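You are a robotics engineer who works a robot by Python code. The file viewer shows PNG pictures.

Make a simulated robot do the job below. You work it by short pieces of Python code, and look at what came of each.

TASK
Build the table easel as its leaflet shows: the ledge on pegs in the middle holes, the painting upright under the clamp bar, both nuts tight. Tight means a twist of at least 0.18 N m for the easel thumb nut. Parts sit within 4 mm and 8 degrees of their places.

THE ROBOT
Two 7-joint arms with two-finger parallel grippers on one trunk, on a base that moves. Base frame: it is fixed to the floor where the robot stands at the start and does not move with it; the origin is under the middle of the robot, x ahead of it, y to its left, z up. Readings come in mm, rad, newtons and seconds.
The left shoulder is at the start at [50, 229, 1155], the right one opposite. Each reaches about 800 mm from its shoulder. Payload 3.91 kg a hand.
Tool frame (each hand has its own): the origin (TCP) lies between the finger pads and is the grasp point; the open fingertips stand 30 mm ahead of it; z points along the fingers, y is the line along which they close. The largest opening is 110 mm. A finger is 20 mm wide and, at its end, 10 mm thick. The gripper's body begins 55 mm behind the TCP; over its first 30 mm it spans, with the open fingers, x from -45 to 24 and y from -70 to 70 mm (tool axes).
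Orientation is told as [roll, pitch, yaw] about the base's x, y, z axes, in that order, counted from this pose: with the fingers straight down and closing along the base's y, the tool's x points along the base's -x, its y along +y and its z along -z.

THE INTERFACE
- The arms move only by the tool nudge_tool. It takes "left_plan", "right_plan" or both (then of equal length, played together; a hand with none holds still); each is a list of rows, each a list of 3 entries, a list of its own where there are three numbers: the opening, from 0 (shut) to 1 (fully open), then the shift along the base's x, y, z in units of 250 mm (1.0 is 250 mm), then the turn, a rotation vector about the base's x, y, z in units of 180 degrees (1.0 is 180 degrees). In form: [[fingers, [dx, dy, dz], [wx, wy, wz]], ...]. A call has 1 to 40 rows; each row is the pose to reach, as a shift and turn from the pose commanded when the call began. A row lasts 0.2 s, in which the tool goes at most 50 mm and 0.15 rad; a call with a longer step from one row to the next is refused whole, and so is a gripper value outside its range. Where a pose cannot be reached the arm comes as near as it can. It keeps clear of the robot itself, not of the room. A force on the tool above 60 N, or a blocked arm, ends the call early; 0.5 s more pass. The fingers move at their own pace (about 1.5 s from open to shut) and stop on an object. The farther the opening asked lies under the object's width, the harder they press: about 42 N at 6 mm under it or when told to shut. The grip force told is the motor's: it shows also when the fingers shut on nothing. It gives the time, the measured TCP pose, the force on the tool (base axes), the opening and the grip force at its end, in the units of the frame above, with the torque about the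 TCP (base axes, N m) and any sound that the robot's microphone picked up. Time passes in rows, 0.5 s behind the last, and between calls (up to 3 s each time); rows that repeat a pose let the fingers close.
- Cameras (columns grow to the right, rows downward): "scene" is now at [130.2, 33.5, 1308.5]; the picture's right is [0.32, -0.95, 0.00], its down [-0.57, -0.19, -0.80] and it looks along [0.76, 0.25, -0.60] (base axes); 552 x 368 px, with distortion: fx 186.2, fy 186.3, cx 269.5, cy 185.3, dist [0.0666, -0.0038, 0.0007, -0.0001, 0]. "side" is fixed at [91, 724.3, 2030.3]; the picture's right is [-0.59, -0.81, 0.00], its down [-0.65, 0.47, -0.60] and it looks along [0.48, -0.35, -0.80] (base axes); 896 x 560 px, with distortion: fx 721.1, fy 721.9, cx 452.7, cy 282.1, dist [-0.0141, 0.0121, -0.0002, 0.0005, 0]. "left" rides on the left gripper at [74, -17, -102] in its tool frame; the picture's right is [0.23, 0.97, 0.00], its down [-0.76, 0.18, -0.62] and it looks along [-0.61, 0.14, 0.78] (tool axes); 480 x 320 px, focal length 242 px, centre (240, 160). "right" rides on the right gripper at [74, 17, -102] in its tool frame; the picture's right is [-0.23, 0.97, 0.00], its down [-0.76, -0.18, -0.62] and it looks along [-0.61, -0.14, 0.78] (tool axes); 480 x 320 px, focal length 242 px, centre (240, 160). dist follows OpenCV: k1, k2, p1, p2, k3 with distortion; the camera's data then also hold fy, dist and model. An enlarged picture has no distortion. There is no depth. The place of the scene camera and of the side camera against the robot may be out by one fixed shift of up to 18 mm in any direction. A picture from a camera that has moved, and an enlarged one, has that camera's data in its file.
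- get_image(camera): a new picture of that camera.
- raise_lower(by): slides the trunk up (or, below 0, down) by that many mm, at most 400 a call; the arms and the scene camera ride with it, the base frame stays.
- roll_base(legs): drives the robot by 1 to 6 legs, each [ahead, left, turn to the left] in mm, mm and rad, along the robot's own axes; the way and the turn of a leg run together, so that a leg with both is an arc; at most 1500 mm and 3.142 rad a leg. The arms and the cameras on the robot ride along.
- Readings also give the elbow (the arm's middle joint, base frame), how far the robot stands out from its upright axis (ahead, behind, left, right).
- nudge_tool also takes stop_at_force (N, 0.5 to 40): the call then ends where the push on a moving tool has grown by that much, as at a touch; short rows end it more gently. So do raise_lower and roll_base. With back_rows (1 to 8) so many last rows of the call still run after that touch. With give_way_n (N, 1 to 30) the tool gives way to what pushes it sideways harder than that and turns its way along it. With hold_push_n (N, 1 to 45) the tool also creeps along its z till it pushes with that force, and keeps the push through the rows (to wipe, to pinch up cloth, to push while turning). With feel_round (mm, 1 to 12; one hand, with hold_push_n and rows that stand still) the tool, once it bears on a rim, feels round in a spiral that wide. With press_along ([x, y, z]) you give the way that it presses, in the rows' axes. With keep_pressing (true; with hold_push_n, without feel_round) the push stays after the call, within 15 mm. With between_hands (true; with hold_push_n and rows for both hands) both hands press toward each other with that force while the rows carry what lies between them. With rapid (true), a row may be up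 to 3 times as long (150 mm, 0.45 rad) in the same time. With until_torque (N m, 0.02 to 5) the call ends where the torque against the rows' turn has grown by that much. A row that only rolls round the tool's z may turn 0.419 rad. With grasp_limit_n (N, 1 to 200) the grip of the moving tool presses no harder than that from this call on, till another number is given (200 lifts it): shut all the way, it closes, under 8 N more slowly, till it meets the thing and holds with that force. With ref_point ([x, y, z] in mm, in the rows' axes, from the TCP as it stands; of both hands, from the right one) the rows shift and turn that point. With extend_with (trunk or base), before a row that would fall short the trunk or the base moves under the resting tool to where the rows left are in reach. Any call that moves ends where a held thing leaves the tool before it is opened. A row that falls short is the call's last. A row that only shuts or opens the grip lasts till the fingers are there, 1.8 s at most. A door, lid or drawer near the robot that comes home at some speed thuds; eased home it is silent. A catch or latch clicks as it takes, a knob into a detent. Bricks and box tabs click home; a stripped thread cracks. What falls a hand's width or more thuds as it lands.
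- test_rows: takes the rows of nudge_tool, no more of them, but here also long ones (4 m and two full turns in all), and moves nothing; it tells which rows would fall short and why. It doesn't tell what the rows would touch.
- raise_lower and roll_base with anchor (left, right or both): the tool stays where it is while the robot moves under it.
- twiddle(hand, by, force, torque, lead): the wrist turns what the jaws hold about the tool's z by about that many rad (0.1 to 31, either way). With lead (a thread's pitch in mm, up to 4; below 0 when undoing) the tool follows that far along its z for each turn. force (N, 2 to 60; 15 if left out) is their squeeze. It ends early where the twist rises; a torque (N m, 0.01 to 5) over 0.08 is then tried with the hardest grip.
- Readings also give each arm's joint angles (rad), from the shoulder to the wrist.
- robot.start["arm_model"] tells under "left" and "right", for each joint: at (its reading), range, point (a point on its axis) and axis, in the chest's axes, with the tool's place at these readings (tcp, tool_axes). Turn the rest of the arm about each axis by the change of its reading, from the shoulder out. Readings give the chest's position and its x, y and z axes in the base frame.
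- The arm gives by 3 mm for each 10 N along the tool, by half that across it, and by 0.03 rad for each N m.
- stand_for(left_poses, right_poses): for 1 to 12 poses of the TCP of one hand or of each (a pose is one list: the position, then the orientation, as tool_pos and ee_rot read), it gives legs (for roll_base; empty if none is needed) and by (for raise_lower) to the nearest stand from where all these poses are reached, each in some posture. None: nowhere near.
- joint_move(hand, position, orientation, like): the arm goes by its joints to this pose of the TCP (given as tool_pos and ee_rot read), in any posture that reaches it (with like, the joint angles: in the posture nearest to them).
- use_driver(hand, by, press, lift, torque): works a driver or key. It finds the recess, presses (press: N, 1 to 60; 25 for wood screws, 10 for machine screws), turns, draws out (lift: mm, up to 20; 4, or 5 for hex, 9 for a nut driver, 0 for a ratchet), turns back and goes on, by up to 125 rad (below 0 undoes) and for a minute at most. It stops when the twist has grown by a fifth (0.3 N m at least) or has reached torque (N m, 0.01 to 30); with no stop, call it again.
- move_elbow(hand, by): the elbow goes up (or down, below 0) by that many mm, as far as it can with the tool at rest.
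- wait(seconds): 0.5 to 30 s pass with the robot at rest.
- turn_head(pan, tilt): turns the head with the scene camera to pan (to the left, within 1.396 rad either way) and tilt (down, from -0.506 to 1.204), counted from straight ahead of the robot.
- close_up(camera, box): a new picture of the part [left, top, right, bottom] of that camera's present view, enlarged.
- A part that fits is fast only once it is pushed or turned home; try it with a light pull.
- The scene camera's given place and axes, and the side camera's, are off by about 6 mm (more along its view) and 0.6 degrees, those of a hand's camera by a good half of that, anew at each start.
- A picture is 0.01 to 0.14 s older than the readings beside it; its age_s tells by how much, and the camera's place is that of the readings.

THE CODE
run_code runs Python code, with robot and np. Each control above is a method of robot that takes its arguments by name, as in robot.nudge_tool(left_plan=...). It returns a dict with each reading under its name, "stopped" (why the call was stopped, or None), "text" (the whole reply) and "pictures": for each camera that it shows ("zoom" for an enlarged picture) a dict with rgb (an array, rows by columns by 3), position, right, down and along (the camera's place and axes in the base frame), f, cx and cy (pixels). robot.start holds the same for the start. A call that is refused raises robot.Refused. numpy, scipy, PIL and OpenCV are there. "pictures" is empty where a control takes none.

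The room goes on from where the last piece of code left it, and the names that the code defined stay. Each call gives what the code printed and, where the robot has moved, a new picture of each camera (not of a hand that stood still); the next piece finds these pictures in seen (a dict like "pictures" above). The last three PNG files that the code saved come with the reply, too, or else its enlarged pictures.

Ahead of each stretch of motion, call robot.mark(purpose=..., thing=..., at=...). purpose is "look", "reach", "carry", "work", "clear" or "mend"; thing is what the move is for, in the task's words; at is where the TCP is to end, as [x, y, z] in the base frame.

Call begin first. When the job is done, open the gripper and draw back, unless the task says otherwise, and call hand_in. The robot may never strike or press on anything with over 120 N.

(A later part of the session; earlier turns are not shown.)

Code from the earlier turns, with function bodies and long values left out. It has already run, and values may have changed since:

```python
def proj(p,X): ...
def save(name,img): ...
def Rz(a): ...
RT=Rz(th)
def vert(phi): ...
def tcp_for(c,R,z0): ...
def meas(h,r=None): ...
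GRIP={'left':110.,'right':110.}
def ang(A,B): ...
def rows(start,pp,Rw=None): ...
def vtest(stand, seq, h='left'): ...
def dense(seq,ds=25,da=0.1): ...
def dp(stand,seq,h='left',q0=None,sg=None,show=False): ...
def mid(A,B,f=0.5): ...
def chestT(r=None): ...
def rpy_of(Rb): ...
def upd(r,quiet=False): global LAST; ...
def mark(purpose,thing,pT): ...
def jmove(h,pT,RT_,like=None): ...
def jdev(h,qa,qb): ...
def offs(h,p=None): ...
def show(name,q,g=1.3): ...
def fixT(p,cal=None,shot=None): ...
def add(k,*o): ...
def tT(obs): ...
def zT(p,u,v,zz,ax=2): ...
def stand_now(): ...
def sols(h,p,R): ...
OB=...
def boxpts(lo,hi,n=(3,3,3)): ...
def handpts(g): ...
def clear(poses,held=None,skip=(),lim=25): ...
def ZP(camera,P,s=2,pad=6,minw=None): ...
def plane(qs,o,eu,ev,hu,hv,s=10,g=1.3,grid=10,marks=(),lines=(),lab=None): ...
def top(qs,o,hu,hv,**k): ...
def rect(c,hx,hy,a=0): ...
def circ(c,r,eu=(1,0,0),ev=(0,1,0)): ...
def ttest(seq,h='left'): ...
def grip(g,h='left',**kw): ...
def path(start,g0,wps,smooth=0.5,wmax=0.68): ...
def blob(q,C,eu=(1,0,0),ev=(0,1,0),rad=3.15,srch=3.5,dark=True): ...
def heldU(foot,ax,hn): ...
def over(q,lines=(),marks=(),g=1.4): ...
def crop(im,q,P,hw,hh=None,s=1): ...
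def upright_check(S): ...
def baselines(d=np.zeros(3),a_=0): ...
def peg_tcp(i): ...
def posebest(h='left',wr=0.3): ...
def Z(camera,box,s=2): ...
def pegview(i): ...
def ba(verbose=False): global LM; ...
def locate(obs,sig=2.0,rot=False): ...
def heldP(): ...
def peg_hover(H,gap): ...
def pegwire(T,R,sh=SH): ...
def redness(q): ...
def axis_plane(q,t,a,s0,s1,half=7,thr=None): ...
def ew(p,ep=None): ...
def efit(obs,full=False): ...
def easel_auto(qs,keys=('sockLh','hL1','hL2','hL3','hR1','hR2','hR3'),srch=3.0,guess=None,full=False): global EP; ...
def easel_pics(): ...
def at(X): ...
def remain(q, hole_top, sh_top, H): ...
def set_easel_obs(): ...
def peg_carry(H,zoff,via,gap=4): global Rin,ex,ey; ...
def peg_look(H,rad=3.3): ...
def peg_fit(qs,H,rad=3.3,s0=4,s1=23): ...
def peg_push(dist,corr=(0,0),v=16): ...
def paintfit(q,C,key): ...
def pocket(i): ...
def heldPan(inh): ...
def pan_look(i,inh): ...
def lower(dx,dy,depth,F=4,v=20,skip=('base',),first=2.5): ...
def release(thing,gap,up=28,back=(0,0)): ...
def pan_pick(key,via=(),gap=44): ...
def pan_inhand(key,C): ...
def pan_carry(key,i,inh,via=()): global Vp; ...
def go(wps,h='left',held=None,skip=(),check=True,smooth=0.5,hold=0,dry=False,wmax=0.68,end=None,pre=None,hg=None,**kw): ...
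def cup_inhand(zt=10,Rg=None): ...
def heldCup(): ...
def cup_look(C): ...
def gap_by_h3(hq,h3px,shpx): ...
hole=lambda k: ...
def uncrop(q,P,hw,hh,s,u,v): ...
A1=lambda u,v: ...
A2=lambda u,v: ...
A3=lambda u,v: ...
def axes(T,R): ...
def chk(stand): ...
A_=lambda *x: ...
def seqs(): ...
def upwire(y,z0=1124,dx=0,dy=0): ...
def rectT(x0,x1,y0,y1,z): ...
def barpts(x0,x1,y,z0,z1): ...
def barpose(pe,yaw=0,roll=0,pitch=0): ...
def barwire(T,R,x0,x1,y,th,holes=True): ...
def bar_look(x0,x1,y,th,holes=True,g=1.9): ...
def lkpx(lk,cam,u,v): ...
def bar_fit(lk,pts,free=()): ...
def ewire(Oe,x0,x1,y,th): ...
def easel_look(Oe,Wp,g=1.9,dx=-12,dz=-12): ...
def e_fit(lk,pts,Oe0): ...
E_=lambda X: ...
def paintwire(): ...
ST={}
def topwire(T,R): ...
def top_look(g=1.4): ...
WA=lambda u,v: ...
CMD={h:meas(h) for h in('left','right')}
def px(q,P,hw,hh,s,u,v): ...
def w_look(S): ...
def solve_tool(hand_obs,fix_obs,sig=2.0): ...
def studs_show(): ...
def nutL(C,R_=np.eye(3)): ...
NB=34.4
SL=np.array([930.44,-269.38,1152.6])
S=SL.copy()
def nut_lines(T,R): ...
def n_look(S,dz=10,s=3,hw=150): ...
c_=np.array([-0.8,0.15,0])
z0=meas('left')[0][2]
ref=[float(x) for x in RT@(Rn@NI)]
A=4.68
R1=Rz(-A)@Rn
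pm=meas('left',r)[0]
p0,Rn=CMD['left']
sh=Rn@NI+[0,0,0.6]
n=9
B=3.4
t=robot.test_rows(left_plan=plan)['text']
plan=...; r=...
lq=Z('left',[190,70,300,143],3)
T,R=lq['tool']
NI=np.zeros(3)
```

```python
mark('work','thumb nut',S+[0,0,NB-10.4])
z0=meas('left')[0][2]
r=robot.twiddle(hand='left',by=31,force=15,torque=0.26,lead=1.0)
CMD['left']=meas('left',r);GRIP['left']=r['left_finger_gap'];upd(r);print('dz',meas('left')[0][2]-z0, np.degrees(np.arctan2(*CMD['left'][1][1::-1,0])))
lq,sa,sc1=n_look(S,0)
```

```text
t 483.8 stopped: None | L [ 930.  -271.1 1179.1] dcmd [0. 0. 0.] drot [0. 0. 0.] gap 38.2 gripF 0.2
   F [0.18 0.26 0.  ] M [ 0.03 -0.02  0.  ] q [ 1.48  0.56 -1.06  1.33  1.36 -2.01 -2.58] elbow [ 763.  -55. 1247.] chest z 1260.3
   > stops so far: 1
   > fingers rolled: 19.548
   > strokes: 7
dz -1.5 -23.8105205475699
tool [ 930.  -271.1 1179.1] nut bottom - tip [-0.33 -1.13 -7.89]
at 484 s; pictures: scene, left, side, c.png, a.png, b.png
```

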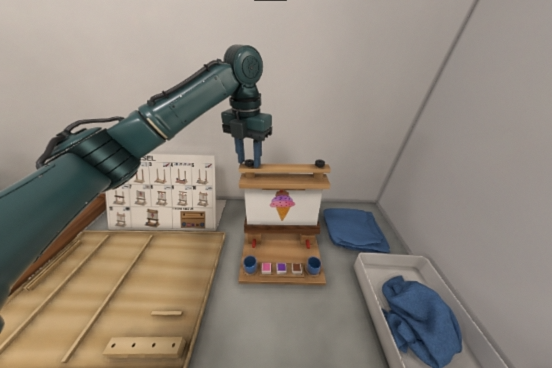

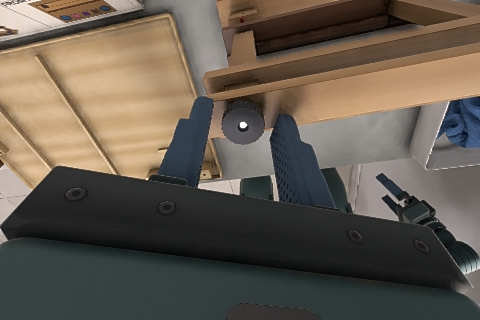

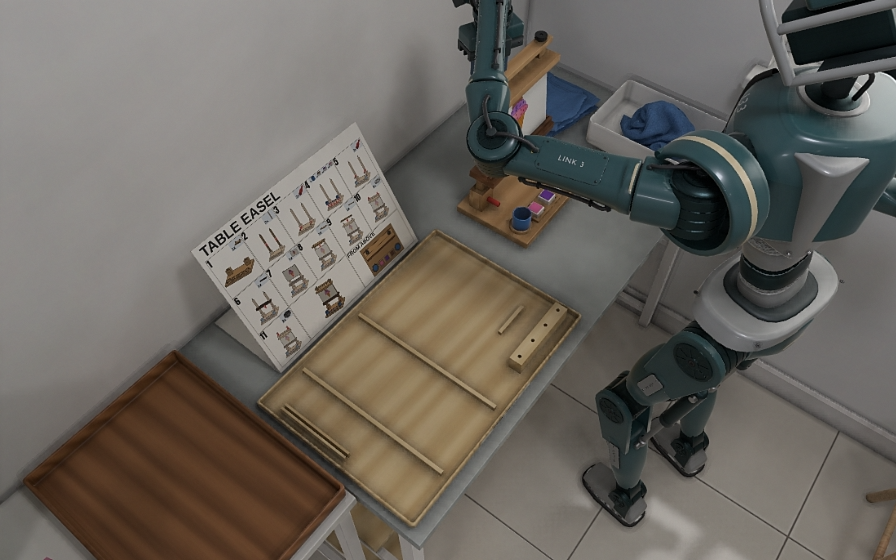

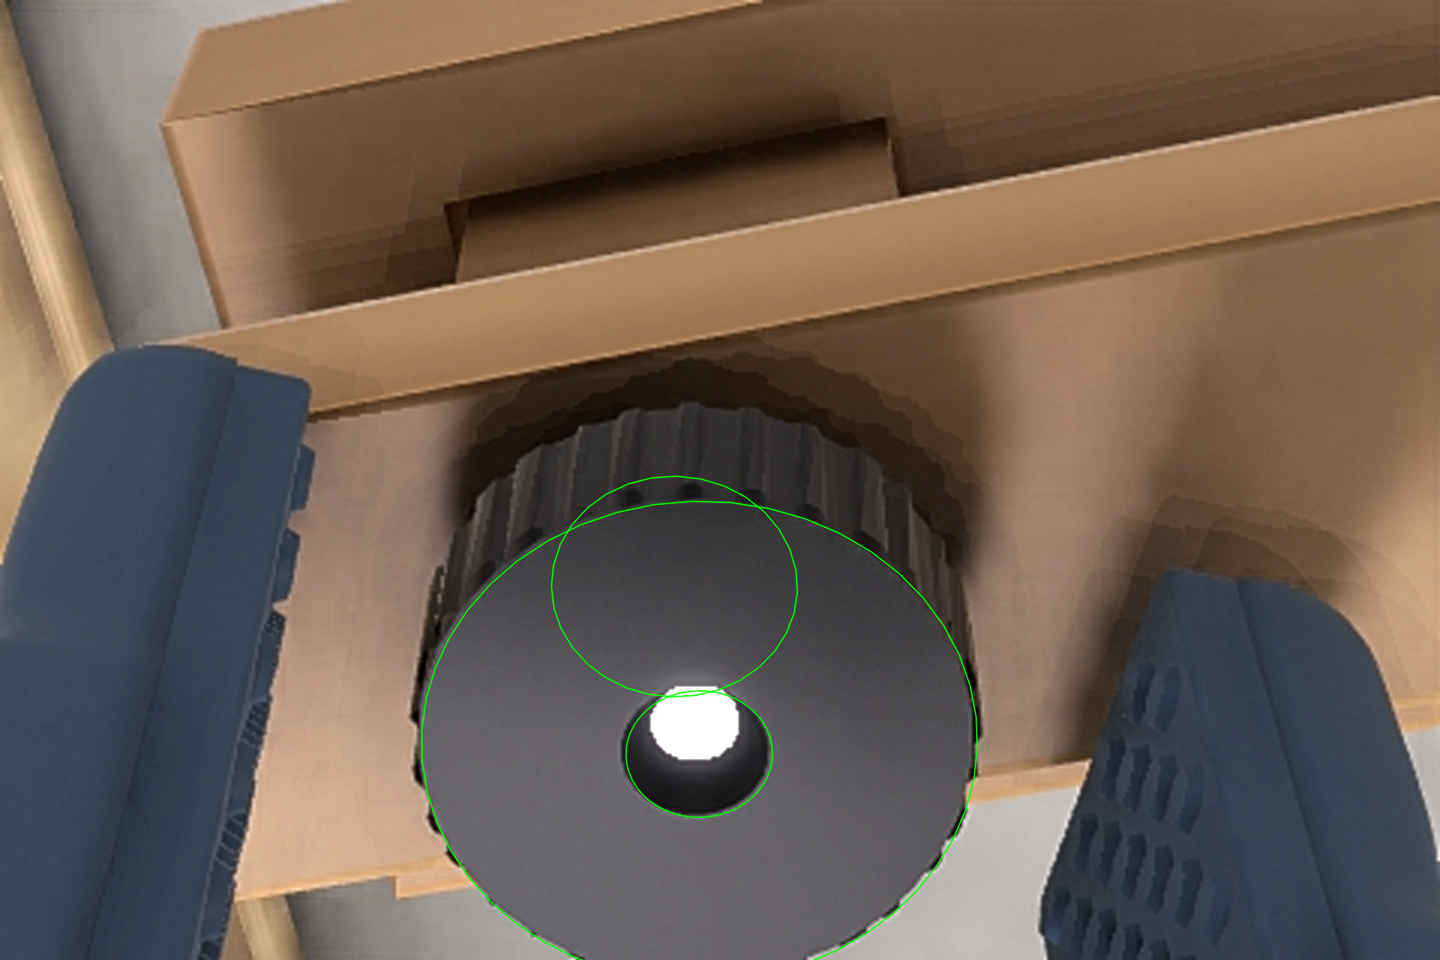

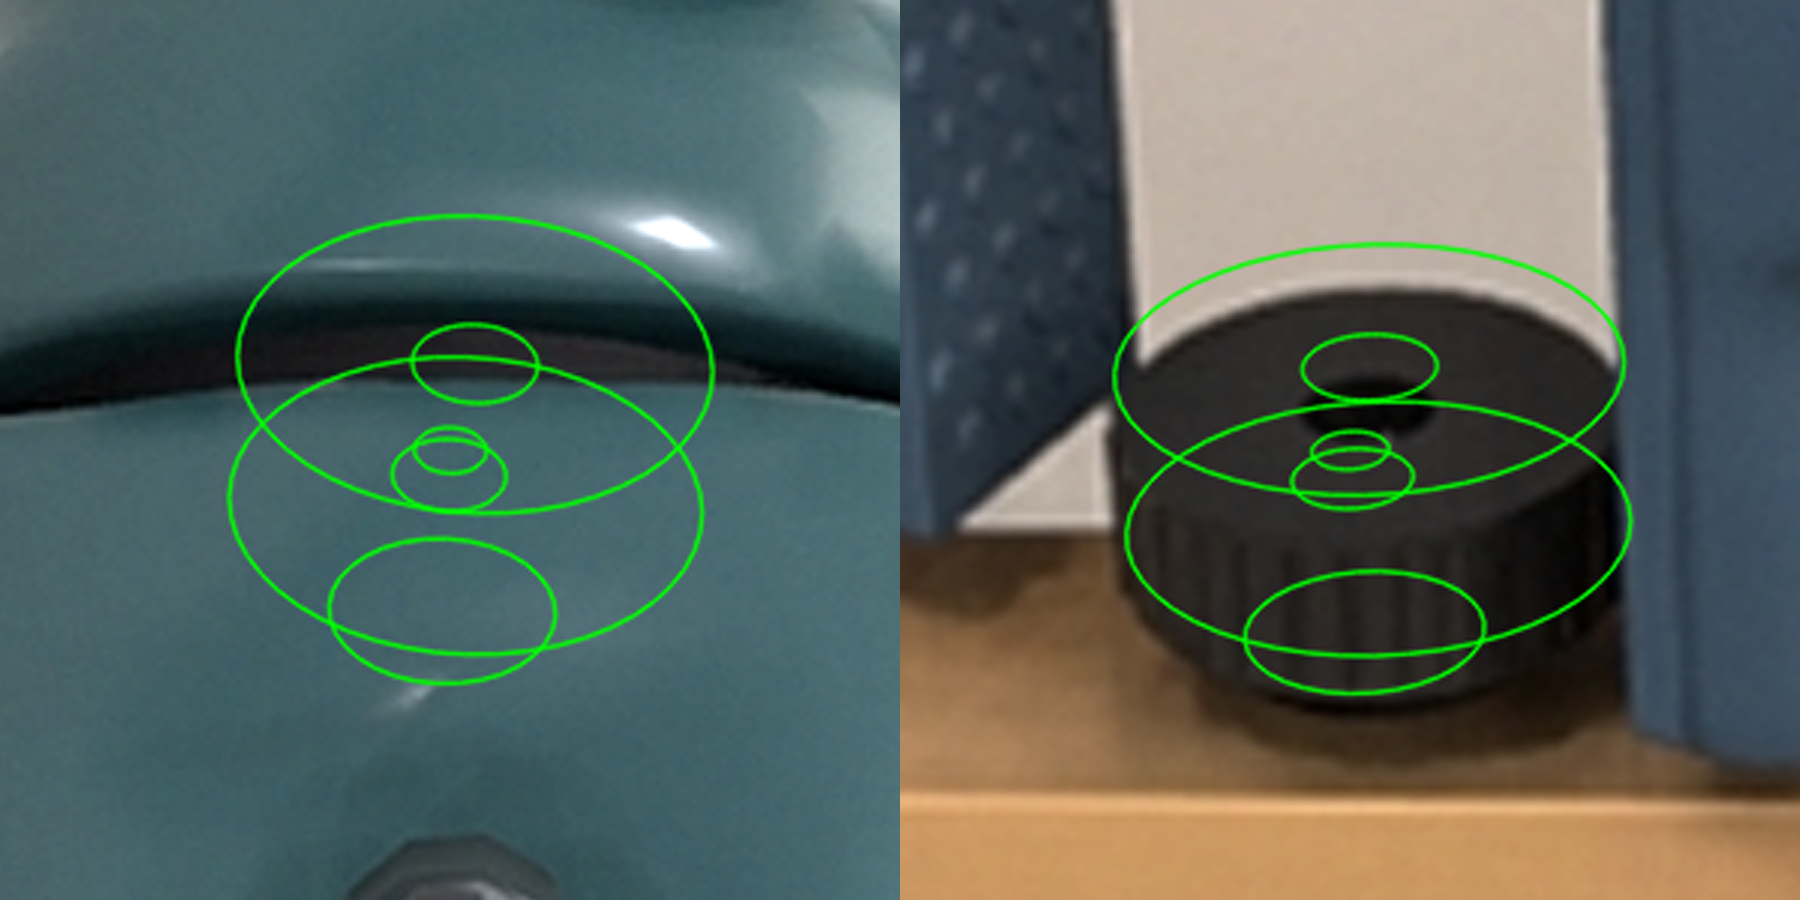

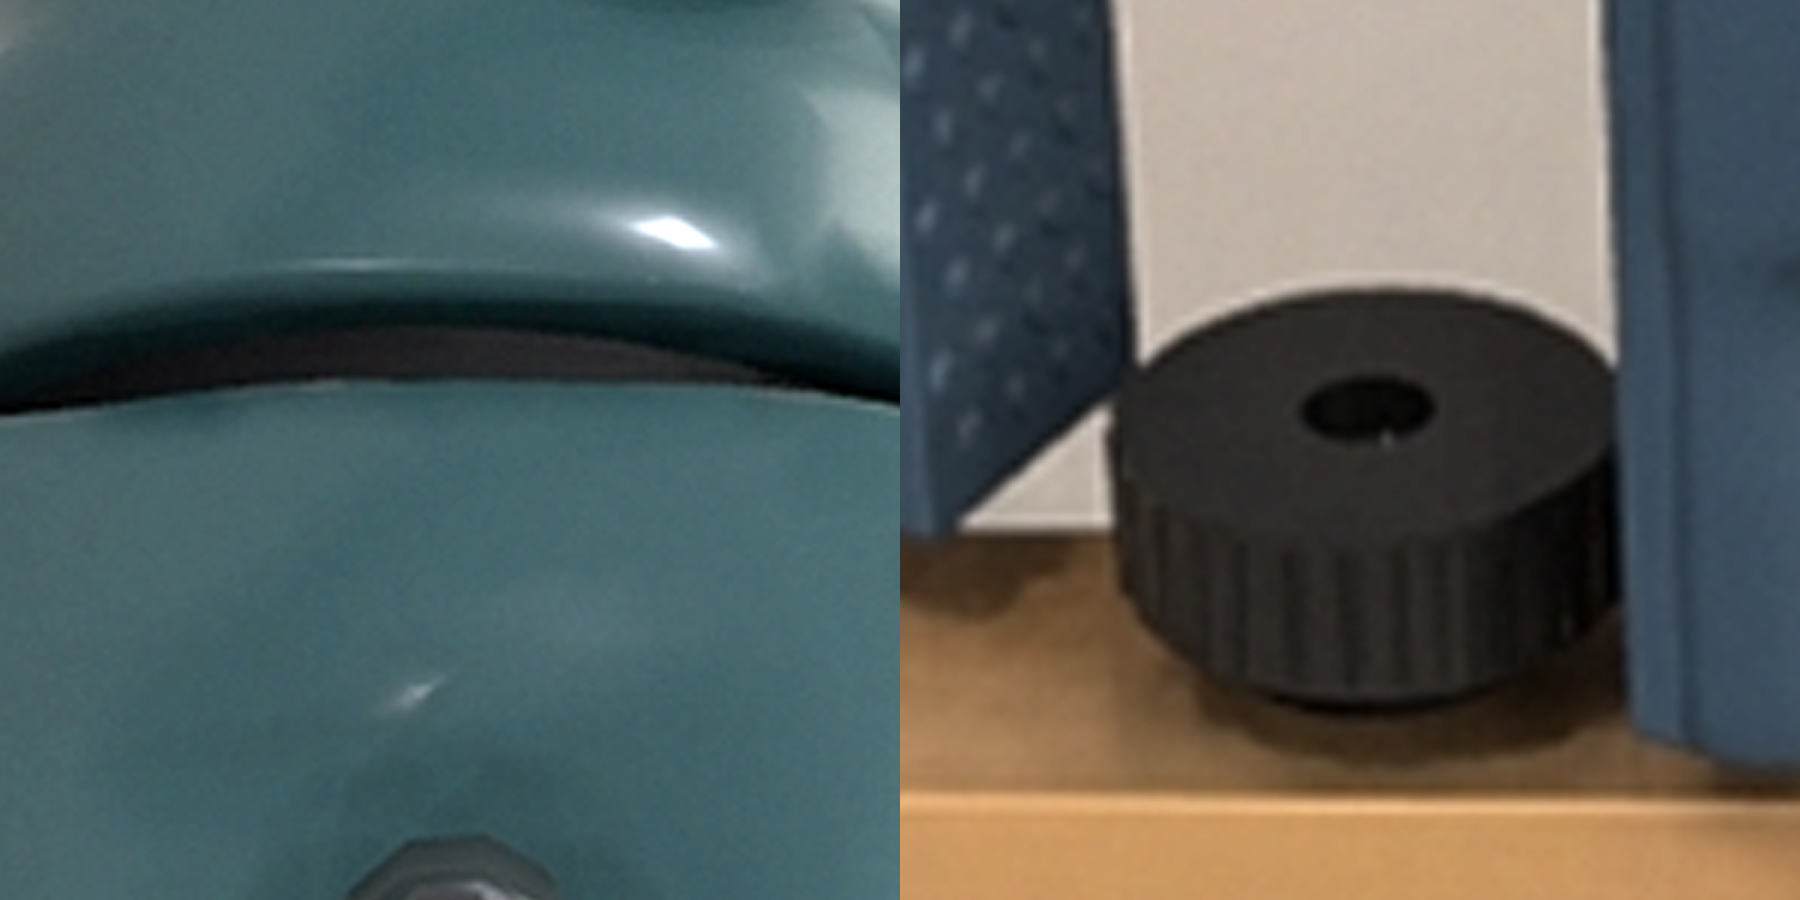

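```python
mark('work','thumb nut',S+[0,0,NB-10.4])
z0=meas('left')[0][2]
r=robot.twiddle(hand='left',by=12,force=15,torque=0.26,lead=1.0)
CMD['left']=meas('left',r);GRIP['left']=r['left_finger_gap'];upd(r);print('dz',meas('left')[0][2]-z0, np.degrees(np.arctan2(*CMD['left'][1][1::-1,0])))
lq,sa,sc1=n_look(S,0)
```

```text
t 517.1 stopped: the twist at the wrist rose to the torque asked for | L [ 929.28 -270.36 1178.2 ] dcmd [0. 0. 0.] drot [0. 0. 0.] gap 38.7 gripF 0.1
   F [-0.27  0.5   0.1 ] M [-0.02 -0.   -0.01] q [ 1.46  0.56 -1.03  1.34  1.33 -2.03 -1.06] elbow [ 758.  -57. 1240.] chest z 1260.3
   > stops so far: 1
   > fingers rolled: 2.601
   > strokes: 4
   > stopped: the twist at the wrist rose to the torque asked for
dz -0.8999999999998636 63.57616052918443
tool [ 929.28 -270.36 1178.2 ] nut bottom - tip [-0.76 -0.26 -8.79]
at 517 s; pictures: scene, left, side, c.png, a.png, b.png
```

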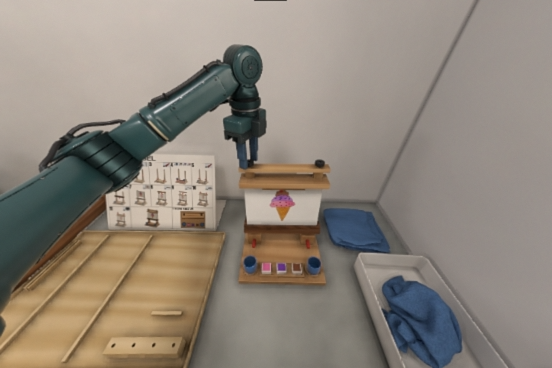

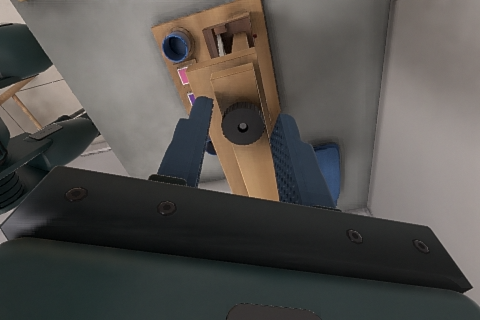

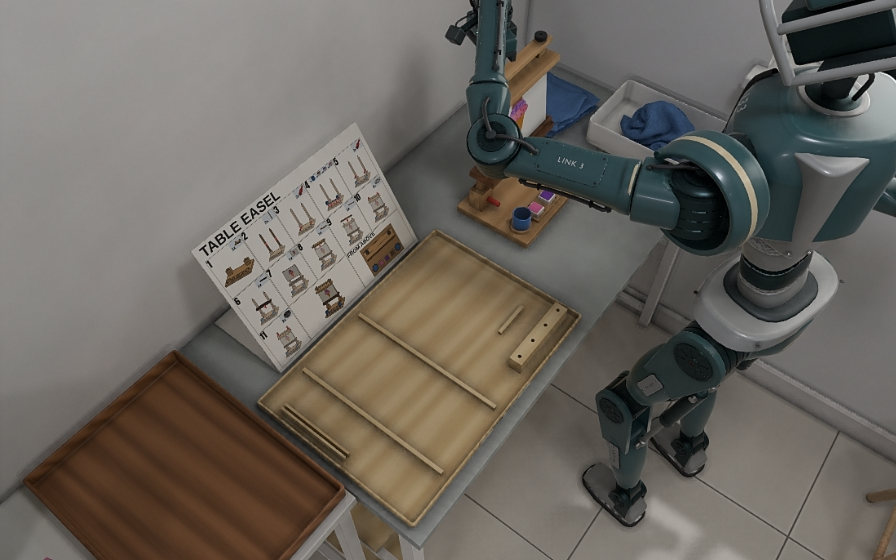

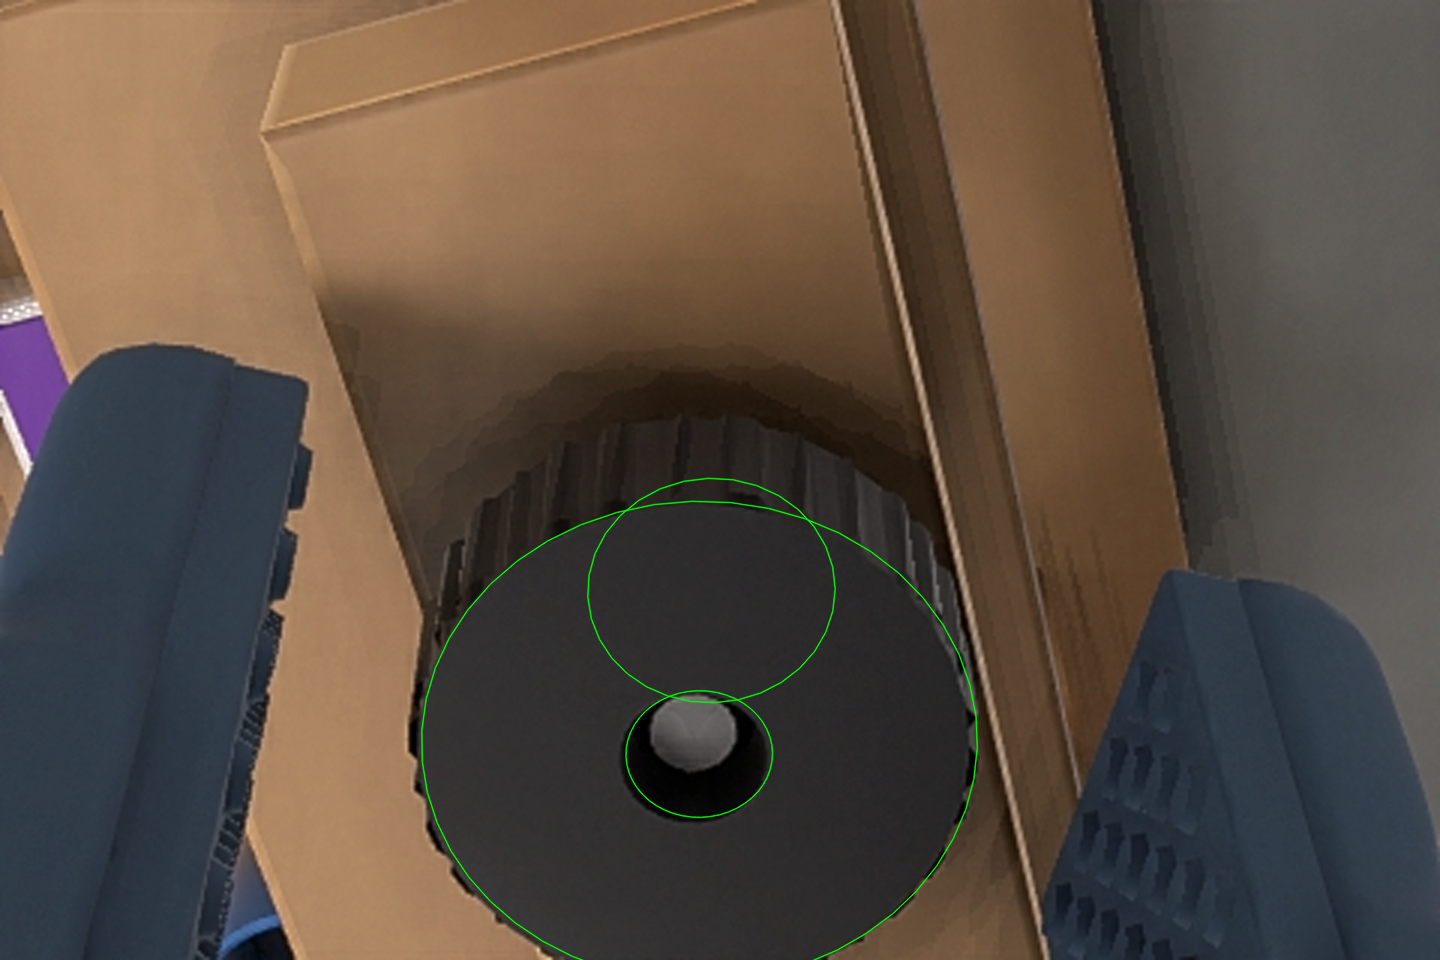

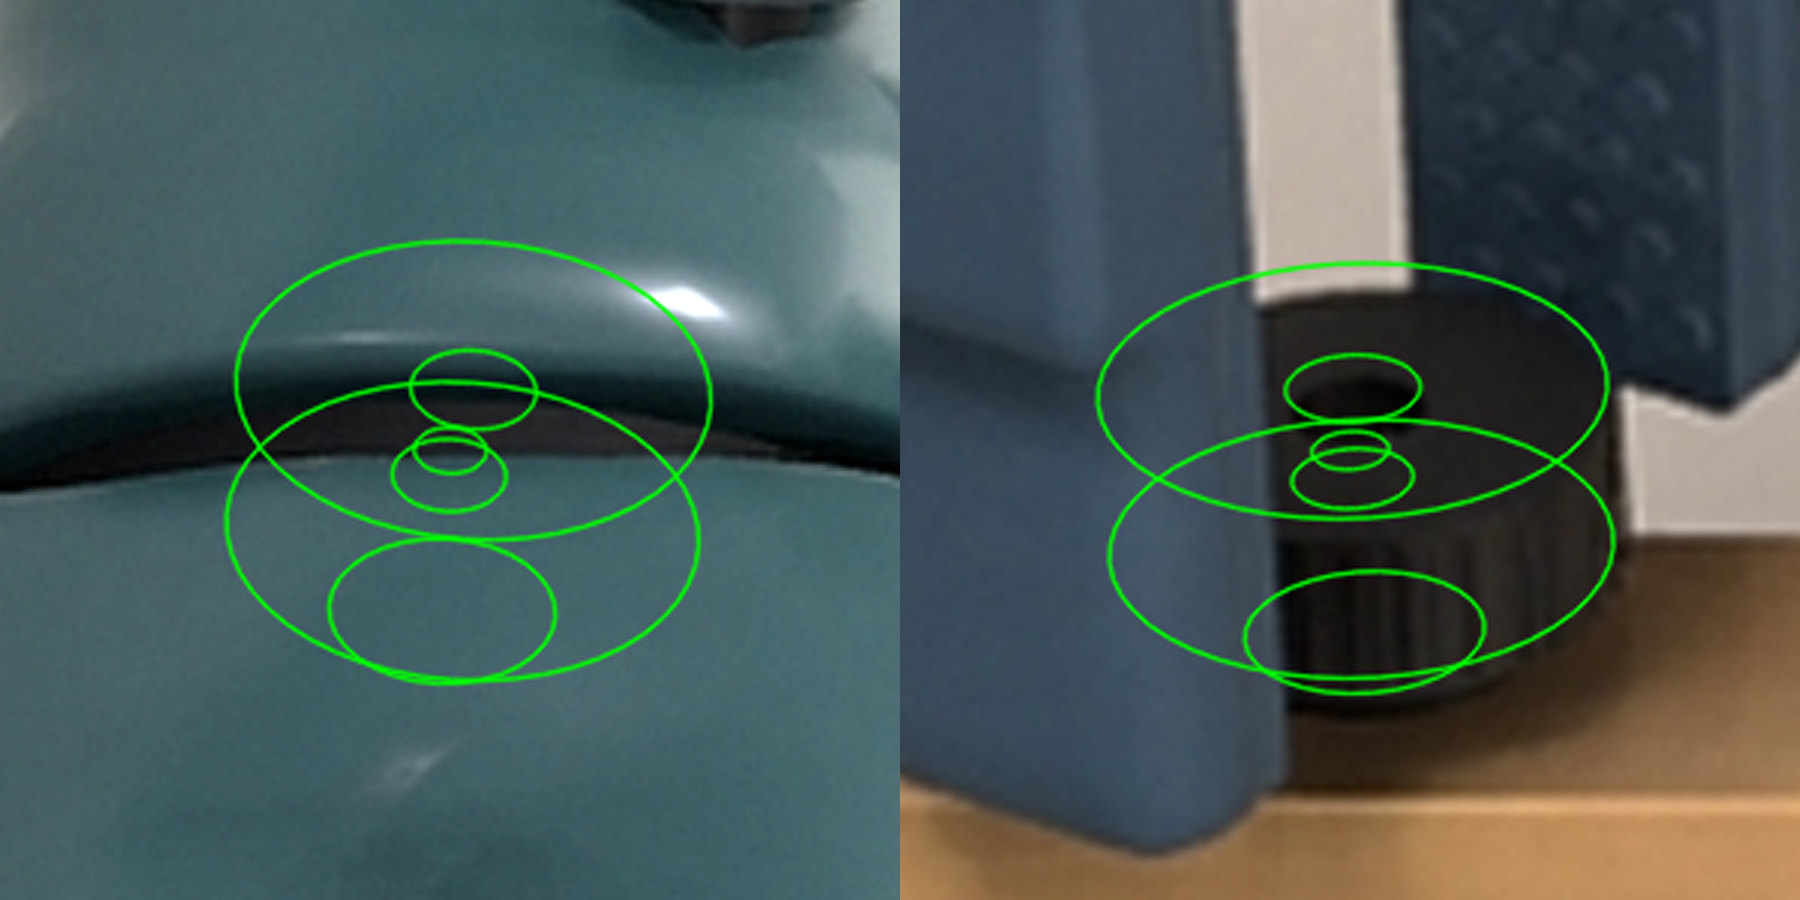

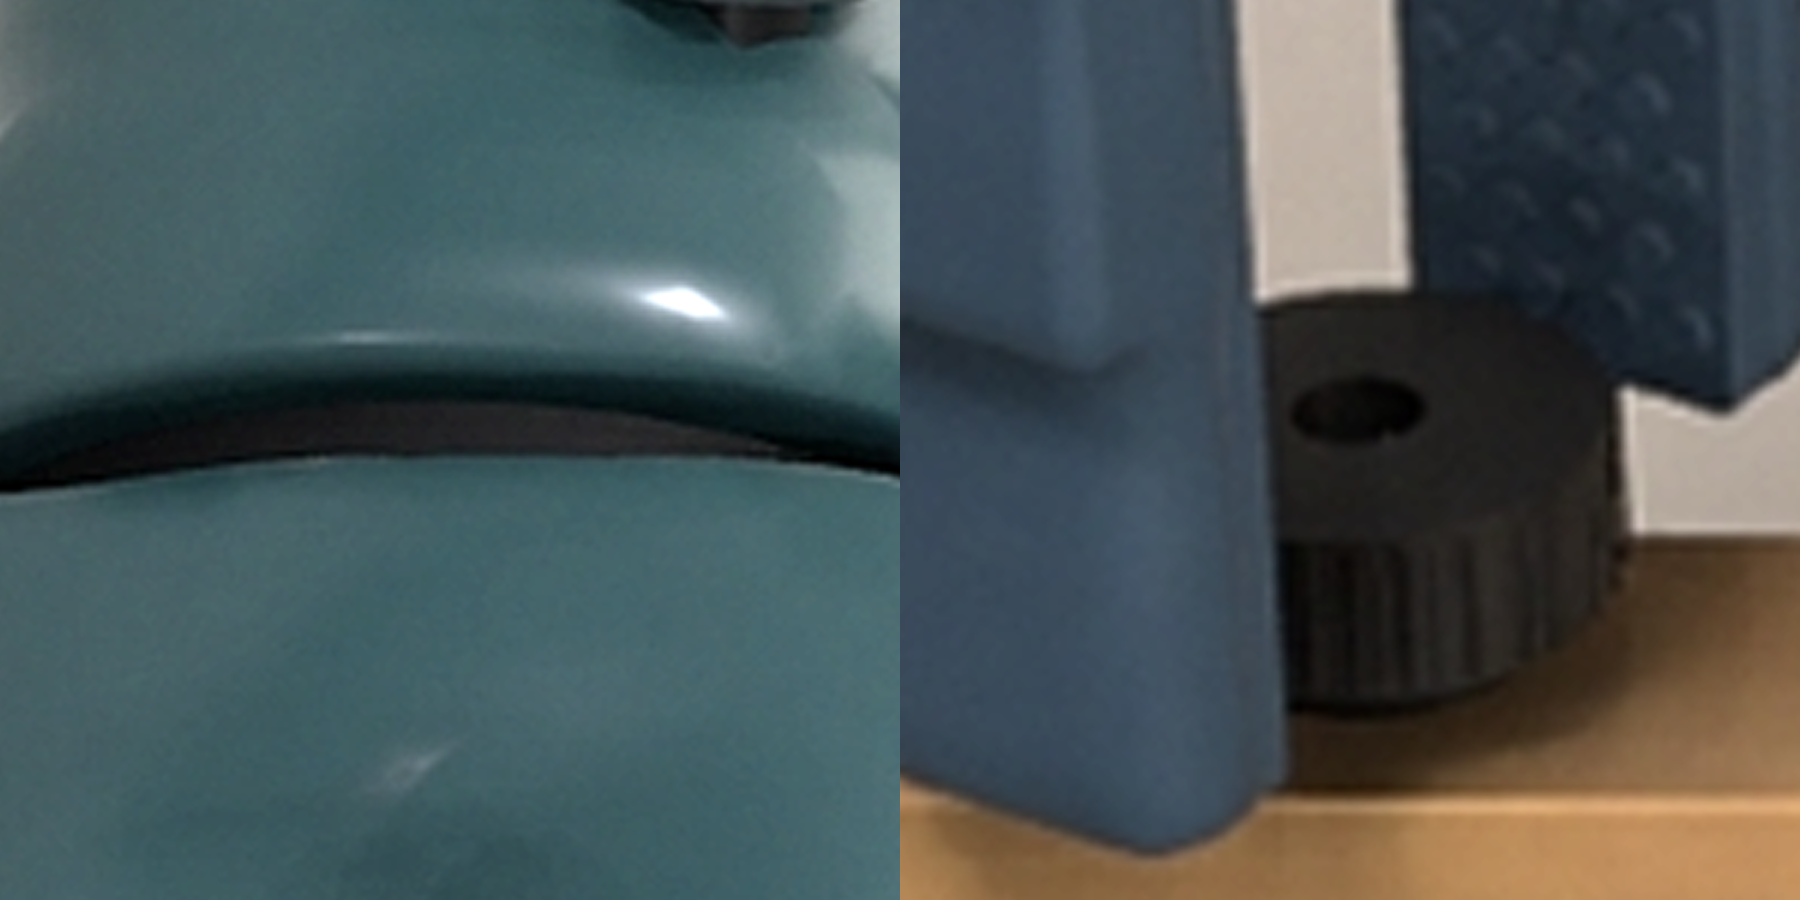

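```python
CMD['left']=(np.array([929.8,-269.8,1177.5]),vert(63.6));GRIP['left']=38.7
p0,Rn=CMD['left'];tg=np.array([730,10,975.])
wps=[(p0+[0,0,32],Rn,None,85),(p0+[-60,45,42],vert(66),60,220),((775,-90,1130),vert(80),110,230),(tg,vert(95),110,190)]
pp=go(wps,skip=('nutL','nutR'),dry=True)
print([np.round(p-p0,1) for p,R,g in pp[:4]])
assert all(np.hypot(*(p-p0)[:2])<3 or (p-p0)[2]>15 for p,R,g in pp[:4])
mark('clear','table easel',tg)
r=go(wps,skip=('nutL','nutR'))
P=[ew([x,y,z]) for x in(-130,40) for y in(-135,135) for z in(800,1165)]
ea=ZP('side',P,3);eb=ZP('scene',P,3)
print(ea['rgb'].shape,eb['rgb'].shape)
save('a.png',over(ea,[],g=1.35));save('b.png',over(eb,[],g=1.25))
```

```text
near: {'upL': (7.4, 0, (-10, 19, 30)), 'topE': (10.0, 0, (-10, 19, 30))}
16 rows
[array([-0. , -0. ,  3.5]), array([-0., -0., 13.]), array([-7.2,  5.4, 25.6]), array([-26.4,  20. ,  35.1])]
near: {'upL': (7.4, 0, (-10, 19, 30)), 'topE': (10.0, 0, (-10, 19, 30))}
16 rows
t 520.7 stopped: None | L [730.61  11.36 978.2 ] dcmd [0.61 1.36 3.2 ] drot [ 1.18  0.27 -0.14] gap 109.5 gripF 0.1
   F [-0.29  1.13 -0.2 ] M [ 0.01 -0.    0.  ] q [ 1.25  1.76 -1.64  2.18  1.38 -1.24 -0.75] elbow [ 506.  177. 1272.] chest z 1259.9
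   > left joints allow a turn about the tool's z of: [2.269, -3.665]
   > stops so far: 1
(1689, 2688, 3) (1116, 1656, 3)
at 521 s; pictures: scene, left, side, b.png
```

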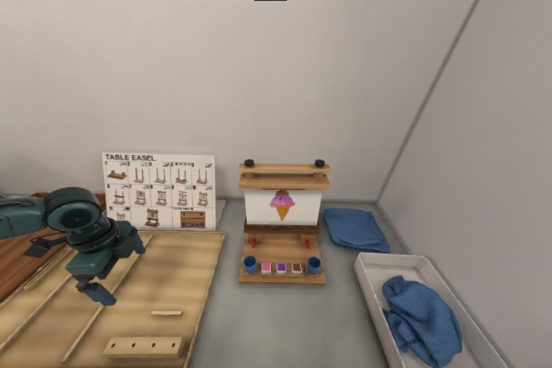

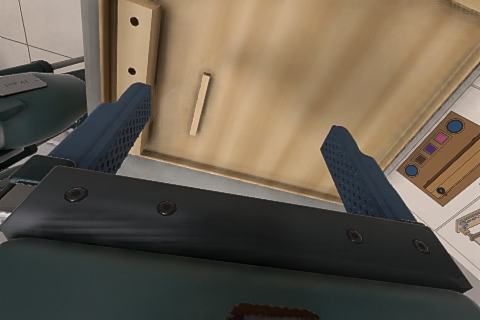

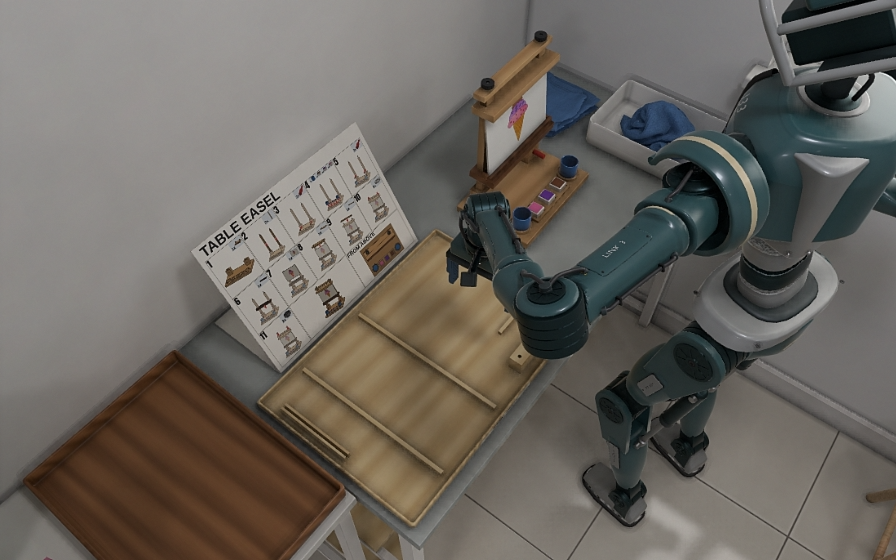

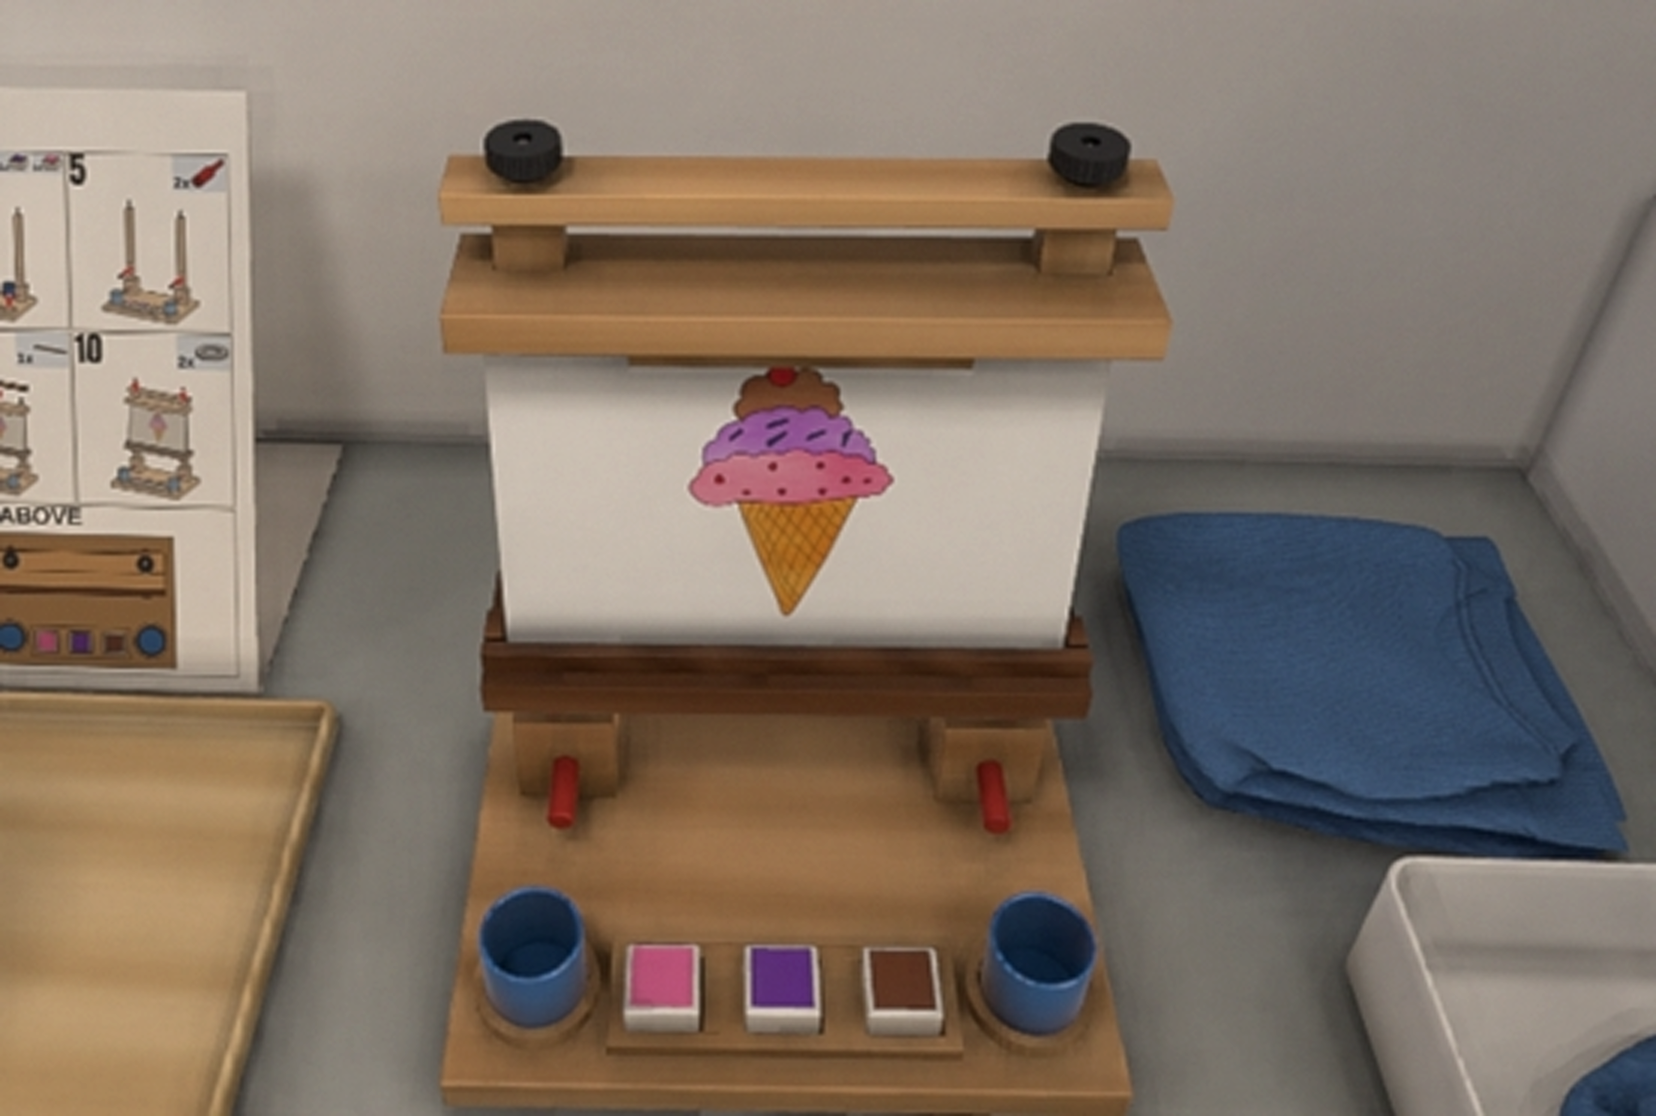

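```python
im=over(ea,[],g=1.4);uv=proj(fixT(ea),np.array(P));lo=np.maximum(uv.min(0).astype(int)-20,0);hi=uv.max(0).astype(int)+20
save('a.png',im[lo[1]:hi[1],lo[0]:hi[0]])
lf=Z('scene',[98,148,222,234],3);save('b.png',over(lf,[],g=1.25))
out=[]
for Sx in (SL,np.array(ST['Rt'])):
    q=ZP('side',[Sx],2);C=np.r_[Sx[:2],1142.4+12.8]
    out.append(crop(over(q,[circ(C,12.5),circ(C,3.3)],g=1.6),q,Sx-[0,0,4],150,150,3))
save('c.png',np.hstack(out))
```

```text
at 521 s; pictures: a.png, b.png, c.png
```

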